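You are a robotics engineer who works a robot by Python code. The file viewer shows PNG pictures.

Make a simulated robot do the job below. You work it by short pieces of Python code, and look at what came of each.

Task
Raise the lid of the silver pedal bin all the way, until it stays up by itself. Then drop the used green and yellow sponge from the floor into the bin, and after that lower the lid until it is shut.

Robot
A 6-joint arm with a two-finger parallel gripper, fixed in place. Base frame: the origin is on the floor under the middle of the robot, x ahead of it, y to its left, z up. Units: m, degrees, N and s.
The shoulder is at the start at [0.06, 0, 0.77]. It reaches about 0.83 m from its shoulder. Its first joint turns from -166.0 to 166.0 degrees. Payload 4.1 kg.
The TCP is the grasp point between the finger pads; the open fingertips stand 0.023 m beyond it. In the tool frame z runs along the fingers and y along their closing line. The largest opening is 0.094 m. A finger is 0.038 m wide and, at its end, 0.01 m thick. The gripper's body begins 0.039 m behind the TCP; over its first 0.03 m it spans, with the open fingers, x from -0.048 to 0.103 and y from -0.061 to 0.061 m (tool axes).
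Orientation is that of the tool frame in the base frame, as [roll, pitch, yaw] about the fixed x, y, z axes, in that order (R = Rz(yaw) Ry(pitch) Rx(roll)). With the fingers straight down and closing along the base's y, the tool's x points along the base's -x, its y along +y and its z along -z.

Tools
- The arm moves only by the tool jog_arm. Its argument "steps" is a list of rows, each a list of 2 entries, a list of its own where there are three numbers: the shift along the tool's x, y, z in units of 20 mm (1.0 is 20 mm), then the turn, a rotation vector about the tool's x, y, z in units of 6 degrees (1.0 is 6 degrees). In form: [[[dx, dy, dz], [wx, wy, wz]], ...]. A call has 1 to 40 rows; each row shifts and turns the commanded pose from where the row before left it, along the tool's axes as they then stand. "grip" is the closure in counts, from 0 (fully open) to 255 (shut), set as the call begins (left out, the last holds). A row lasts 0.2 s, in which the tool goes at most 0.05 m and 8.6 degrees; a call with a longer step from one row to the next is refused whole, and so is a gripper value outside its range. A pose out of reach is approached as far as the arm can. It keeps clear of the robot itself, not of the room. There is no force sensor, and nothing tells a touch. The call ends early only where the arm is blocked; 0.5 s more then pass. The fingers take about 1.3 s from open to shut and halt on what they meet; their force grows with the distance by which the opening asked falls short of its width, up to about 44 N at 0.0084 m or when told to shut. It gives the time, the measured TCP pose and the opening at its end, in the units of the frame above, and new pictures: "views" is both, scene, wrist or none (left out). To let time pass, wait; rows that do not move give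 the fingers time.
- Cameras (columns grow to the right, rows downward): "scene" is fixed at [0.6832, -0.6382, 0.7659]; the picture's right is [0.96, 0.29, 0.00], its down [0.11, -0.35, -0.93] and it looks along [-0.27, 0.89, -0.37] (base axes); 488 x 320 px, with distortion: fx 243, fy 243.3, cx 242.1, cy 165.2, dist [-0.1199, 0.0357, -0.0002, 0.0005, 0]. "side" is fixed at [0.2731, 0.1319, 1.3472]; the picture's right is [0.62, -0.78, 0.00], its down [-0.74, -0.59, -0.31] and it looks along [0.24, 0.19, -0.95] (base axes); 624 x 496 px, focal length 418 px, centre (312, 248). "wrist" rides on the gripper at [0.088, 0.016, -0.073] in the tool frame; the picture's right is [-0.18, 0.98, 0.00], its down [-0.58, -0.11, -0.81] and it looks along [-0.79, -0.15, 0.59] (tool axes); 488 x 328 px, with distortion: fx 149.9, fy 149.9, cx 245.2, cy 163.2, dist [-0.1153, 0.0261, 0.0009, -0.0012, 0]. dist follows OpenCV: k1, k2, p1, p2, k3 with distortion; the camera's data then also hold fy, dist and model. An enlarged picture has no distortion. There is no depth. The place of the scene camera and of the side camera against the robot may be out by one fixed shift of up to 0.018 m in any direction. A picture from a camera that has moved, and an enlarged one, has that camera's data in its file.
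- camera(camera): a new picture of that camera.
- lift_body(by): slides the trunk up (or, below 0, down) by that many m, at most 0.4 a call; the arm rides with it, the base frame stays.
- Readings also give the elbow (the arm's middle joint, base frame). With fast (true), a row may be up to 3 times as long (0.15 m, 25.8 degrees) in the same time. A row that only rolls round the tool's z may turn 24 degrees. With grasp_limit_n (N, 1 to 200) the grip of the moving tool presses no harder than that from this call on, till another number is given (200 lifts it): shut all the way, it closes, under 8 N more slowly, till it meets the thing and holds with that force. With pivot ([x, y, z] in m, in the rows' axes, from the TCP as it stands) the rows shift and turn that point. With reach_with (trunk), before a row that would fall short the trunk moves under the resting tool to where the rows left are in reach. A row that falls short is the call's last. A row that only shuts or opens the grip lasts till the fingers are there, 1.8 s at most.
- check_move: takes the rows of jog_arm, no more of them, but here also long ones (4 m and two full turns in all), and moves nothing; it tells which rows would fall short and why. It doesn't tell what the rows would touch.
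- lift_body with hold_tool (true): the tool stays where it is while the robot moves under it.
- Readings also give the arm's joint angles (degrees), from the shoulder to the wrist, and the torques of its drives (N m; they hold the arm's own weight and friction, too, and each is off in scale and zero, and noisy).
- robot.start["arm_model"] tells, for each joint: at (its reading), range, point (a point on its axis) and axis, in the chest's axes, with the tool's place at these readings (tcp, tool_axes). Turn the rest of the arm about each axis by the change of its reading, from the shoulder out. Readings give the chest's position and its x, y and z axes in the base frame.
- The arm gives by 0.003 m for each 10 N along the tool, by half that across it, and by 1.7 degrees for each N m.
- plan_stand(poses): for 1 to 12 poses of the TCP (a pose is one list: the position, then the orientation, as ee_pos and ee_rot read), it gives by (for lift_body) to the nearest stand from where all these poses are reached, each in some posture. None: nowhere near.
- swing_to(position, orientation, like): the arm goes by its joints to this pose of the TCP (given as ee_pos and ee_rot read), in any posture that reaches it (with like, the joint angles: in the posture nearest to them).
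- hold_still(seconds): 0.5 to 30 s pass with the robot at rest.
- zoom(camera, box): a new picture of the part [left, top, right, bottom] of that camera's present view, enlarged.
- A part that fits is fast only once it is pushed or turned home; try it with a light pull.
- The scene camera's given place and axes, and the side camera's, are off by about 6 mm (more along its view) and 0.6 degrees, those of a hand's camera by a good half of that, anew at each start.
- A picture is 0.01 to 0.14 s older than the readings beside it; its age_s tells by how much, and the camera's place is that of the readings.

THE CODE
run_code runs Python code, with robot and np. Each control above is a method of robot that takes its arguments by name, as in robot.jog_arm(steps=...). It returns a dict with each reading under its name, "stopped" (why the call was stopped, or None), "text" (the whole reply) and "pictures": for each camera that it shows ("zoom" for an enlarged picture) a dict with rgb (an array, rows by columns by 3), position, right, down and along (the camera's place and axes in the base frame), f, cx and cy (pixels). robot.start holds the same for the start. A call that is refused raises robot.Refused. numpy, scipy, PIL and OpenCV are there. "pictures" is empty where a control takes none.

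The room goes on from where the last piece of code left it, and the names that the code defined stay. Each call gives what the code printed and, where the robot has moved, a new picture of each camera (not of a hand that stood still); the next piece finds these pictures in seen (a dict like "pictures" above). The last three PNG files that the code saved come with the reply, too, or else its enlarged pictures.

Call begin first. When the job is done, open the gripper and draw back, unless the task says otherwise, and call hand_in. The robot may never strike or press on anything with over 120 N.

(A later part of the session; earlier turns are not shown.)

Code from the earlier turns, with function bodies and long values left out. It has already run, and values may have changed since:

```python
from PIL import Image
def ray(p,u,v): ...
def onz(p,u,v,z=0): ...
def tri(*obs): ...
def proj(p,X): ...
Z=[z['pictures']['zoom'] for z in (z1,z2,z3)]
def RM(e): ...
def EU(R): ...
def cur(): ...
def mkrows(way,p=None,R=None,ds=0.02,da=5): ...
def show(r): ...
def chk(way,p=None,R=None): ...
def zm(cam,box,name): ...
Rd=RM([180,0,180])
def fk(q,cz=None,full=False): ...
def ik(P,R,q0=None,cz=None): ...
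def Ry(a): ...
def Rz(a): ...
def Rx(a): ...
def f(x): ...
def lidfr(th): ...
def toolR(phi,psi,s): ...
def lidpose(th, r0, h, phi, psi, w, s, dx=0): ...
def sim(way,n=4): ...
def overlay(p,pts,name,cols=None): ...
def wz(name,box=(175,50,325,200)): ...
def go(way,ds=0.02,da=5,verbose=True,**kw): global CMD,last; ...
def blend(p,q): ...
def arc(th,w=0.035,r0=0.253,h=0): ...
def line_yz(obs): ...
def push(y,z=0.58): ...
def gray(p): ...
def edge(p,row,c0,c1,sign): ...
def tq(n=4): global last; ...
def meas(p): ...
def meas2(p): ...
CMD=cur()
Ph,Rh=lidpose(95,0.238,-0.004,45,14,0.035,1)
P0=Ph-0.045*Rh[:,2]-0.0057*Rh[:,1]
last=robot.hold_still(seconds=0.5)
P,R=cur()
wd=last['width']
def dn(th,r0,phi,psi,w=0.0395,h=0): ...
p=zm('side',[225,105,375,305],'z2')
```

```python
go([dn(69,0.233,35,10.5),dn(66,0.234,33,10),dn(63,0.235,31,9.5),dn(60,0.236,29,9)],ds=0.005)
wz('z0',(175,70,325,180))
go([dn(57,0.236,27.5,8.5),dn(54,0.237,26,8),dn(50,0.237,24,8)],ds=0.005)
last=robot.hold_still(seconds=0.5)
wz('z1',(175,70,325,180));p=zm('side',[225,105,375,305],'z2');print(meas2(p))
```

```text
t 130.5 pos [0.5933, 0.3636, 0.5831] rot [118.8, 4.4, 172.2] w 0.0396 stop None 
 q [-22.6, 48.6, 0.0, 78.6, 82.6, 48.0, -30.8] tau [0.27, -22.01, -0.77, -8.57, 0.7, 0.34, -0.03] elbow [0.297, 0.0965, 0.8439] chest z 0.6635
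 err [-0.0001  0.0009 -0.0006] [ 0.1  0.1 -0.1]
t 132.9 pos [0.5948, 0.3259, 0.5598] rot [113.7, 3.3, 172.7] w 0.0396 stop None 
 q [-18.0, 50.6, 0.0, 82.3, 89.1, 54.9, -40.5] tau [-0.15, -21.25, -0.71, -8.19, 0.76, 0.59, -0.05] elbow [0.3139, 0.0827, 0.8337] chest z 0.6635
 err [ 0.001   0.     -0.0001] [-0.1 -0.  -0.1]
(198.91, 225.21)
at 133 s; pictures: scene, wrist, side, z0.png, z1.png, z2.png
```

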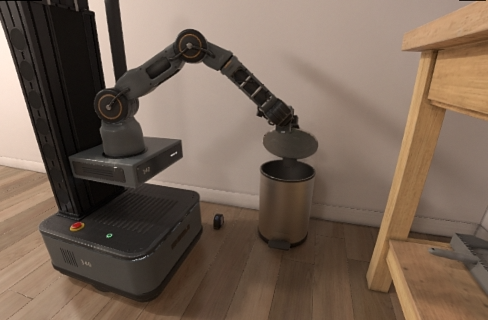

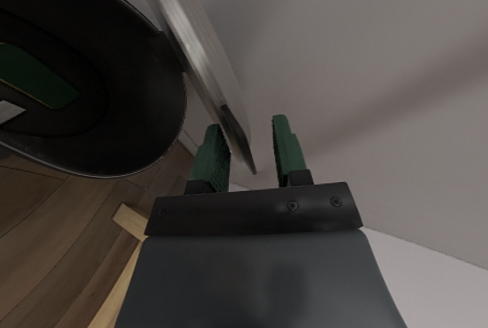

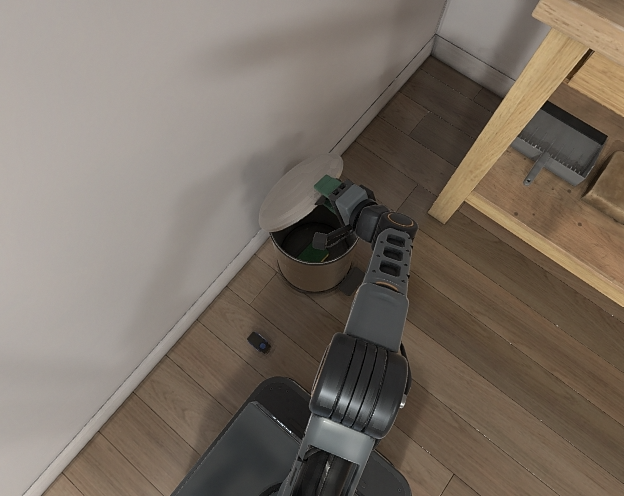

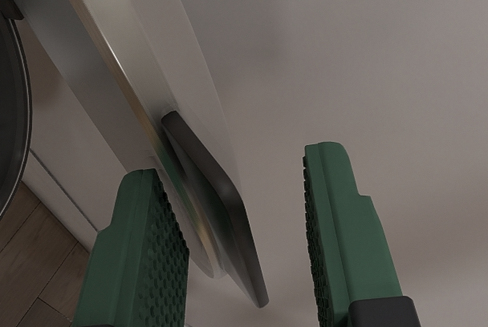

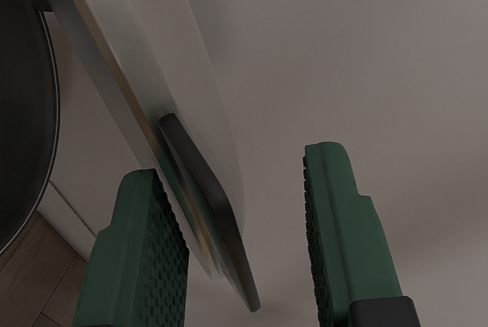

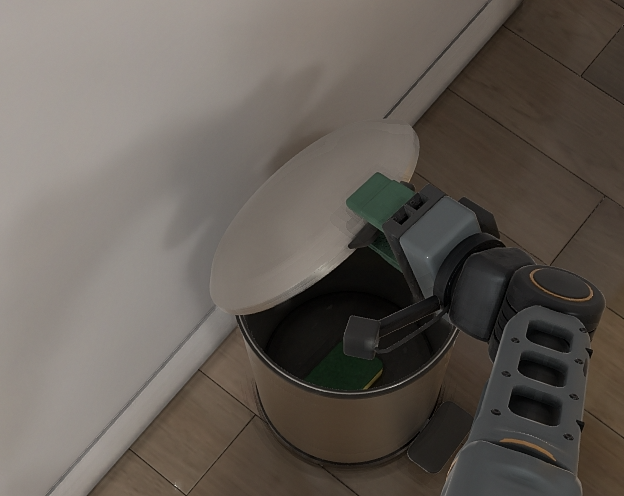

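```python
go([dn(48,0.241,22.5,7.5),dn(46,0.245,21.5,7.2),dn(44,0.249,20.5,7),dn(42,0.252,20,7),dn(40,0.253,19,6.5),dn(38,0.253,18.3,6.4)],ds=0.004)
wz('z0')
go([arc(t,w=0.0395) for t in (35,32,29,26,23,20,17,14)],ds=0.007)
wz('z1');p=zm('side',[250,160,390,310],'z2')
```

```text
t 137.6 pos [0.5947, 0.2754, 0.5335] rot [108.0, 1.9, 174.0] w 0.0396 stop None 
 q [-11.9, 54.6, 0.0, 83.7, 91.3, 64.4, -47.7] tau [-0.45, -21.32, -0.62, -7.54, 0.75, 0.71, -0.03] elbow [0.3283, 0.058, 0.817] chest z 0.6635
 err [ 0.0003 -0.0007  0.0008] [-0.2  0.1  0.1]
t 141.1 pos [0.5955, 0.2265, 0.4367] rot [98.5, 0.8, 175.9] w 0.0397 stop None 
 q [-5.7, 72.6, 0.0, 73.8, 93.6, 77.5, -56.8] tau [-0.1, -22.27, -0.67, -7.05, 0.83, 0.93, -0.06] elbow [0.3663, 0.0328, 0.7244] chest z 0.6635
 err [0.0001 0.0007 0.0015] [-0.1 -0.2 -0.2]
at 141 s; pictures: scene, wrist, side, z0.png, z1.png, z2.png
```

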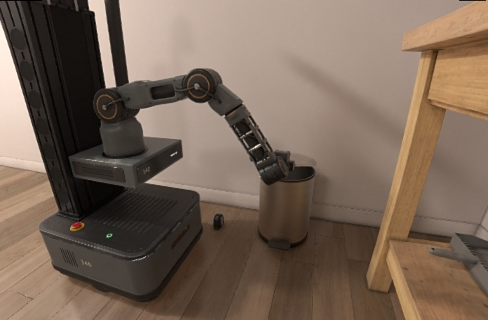

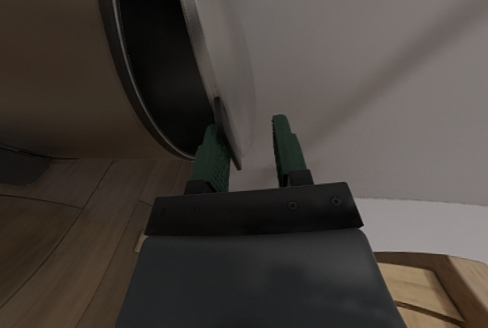

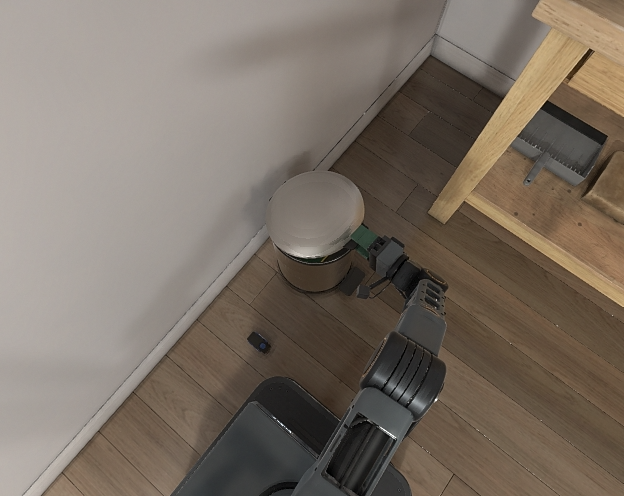

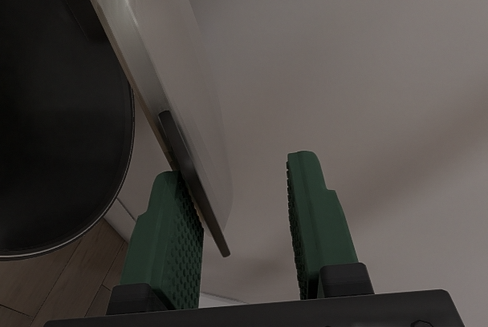

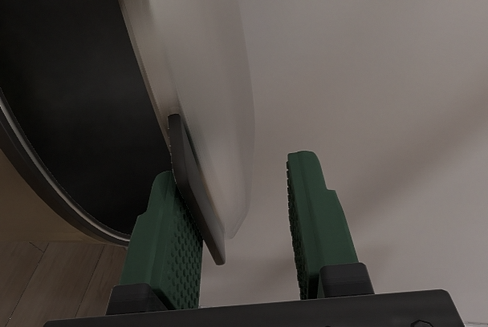

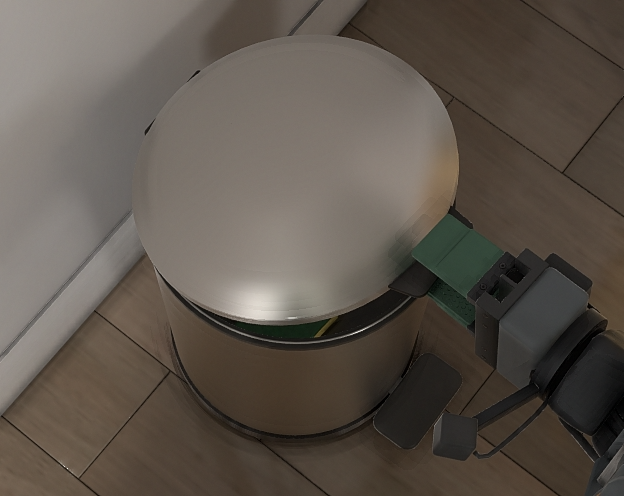

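```python
go([arc(t,w=0.0395,r0=0.252) for t in (12,10,8,6,4)],ds=0.005)
wz('z0')
go([arc(t,w=0.0395,r0=0.252) for t in (3,2,1,0)]+[arc(0,w=0.0395,r0=0.252,h=-0.009)],ds=0.003)
last=robot.hold_still(seconds=1)
wz('z1');p=zm('side',[250,160,390,310],'z2')
```

```text
t 143.6 pos [0.5974, 0.2193, 0.3908] rot [94.5, 0.3, 177.3] w 0.0397 stop None 
 q [-4.6, 82.9, 0.0, 63.7, 93.6, 82.1, -56.8] tau [0.5, -23.53, -0.73, -6.65, 0.79, 0.85, -0.04] elbow [0.3749, 0.0236, 0.6664] chest z 0.6635
 err [0.0014 0.001  0.0007] [-0.1 -0.2 -0.1]
t 146.0 pos [0.5955, 0.2194, 0.3633] rot [92.8, -0.1, 178.0] w 0.0392 stop None 
 q [-4.5, 89.7, 0.0, 56.0, 93.7, 84.1, -55.7] tau [0.54, -22.62, -0.71, -6.5, 0.69, 0.78, -0.09] elbow [0.3688, 0.023, 0.6295] chest z 0.6635
 err [-0.0007  0.0023  0.0004] [-0.2  0.   0.2]
at 147 s; pictures: scene, wrist, side, z0.png, z1.png, z2.png
```

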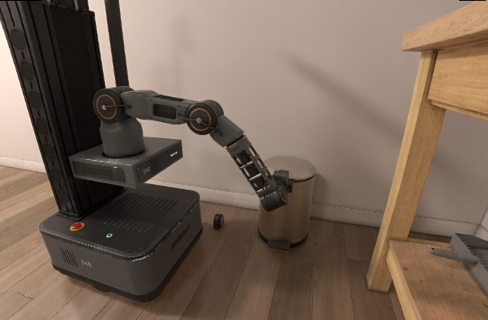

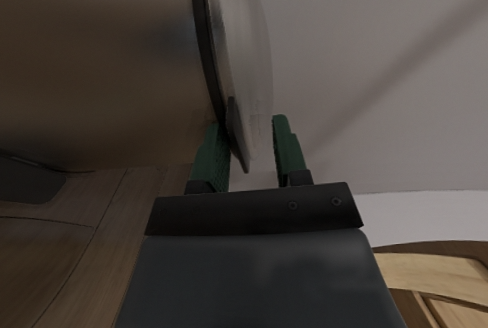

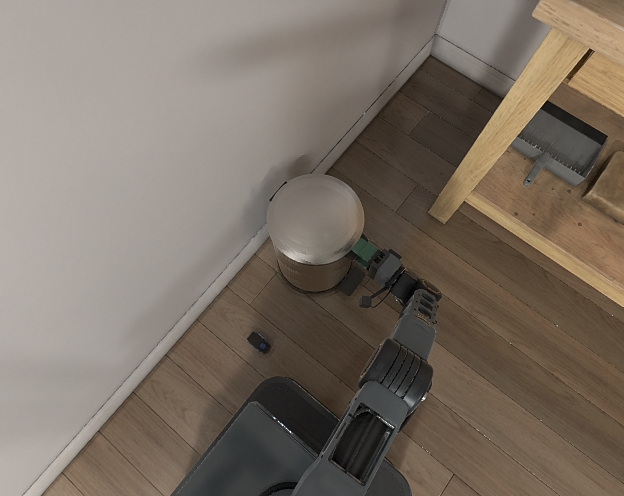

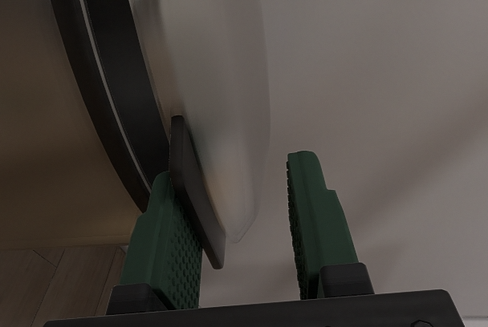

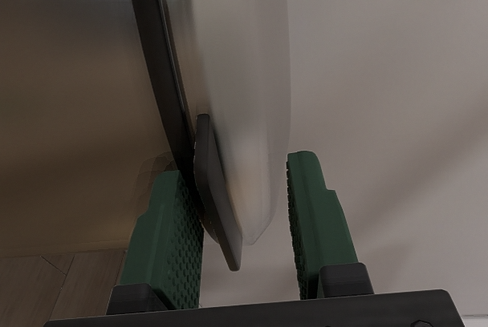

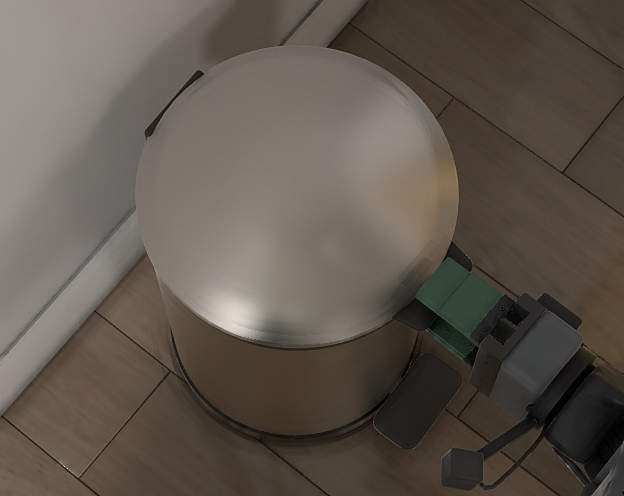

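```python
P,R=CMD
go([(P-0.08*R[:,2],R)],ds=0.012,verbose=False)
w=[([0.56,0.10,0.46],toolR(30,5,1)),([0.45,0.05,0.62],Rd)]
r=chk(w)
if 'every row is in reach' in r['text']: go(w,ds=0.025,grip=0)
last=robot.hold_still(seconds=2)
a=zm('scene',[255,150,320,195],'z0')
b=robot.zoom(camera='scene',box=[240,140,340,260])['pictures']['zoom'];c=robot.zoom(camera='side',box=[250,160,390,310])['pictures']['zoom']
Image.fromarray(np.hstack([Z[0]['rgb'],b['rgb']])).save('z1.png');Image.fromarray(blend(Z[1],c)).save('z2.png')
```

```text
every row is in reach
t 153.1 pos [0.4489, 0.0501, 0.6211] rot [179.9, 0.2, 179.9] w 0.094 stop None 
 q [-7.4, 11.2, 0.0, 114.2, 0.1, 54.4, 7.4] tau [0.32, -12.21, -0.67, -8.29, -0.07, -0.05, -0.07] elbow [0.1549, 0.0125, 0.9605] chest z 0.6635
 err [-0.0011  0.0001  0.0011] [-0.1 -0.2  0.1]
at 155 s; pictures: scene, wrist, side, z0.png, z1.png, z2.png
```

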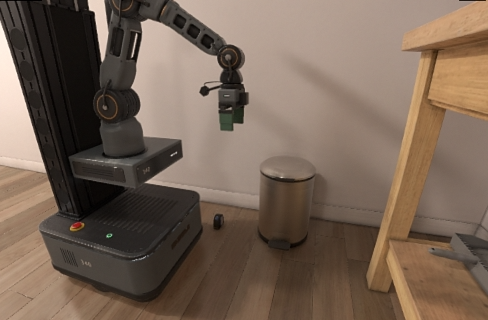

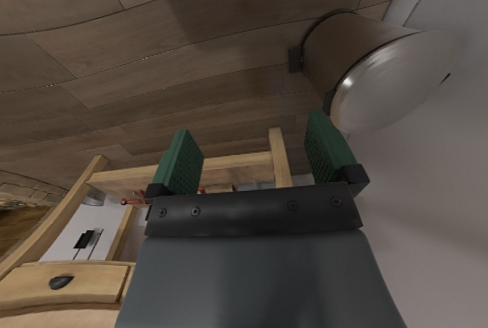

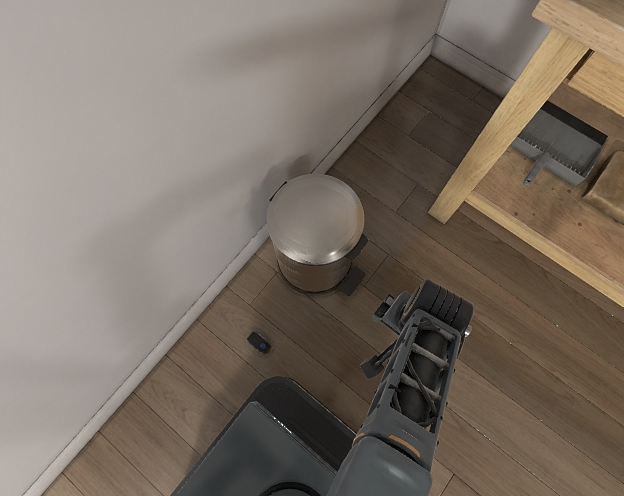

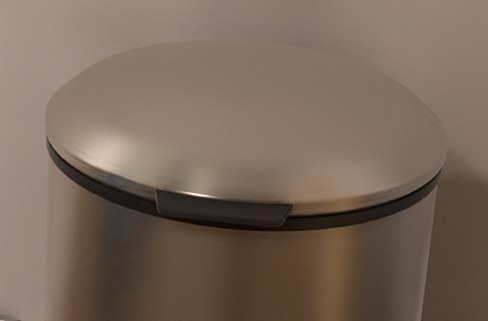

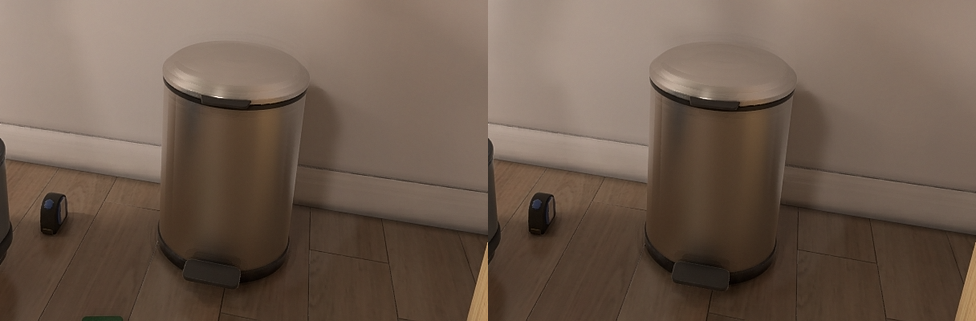

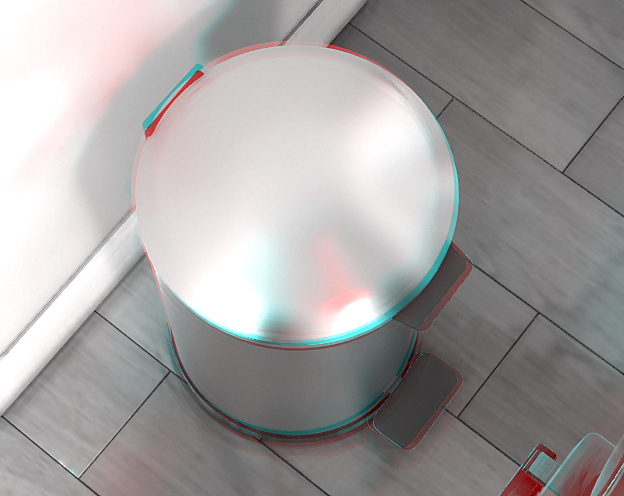

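Request:
hand_in()

```text
Handed in.
```

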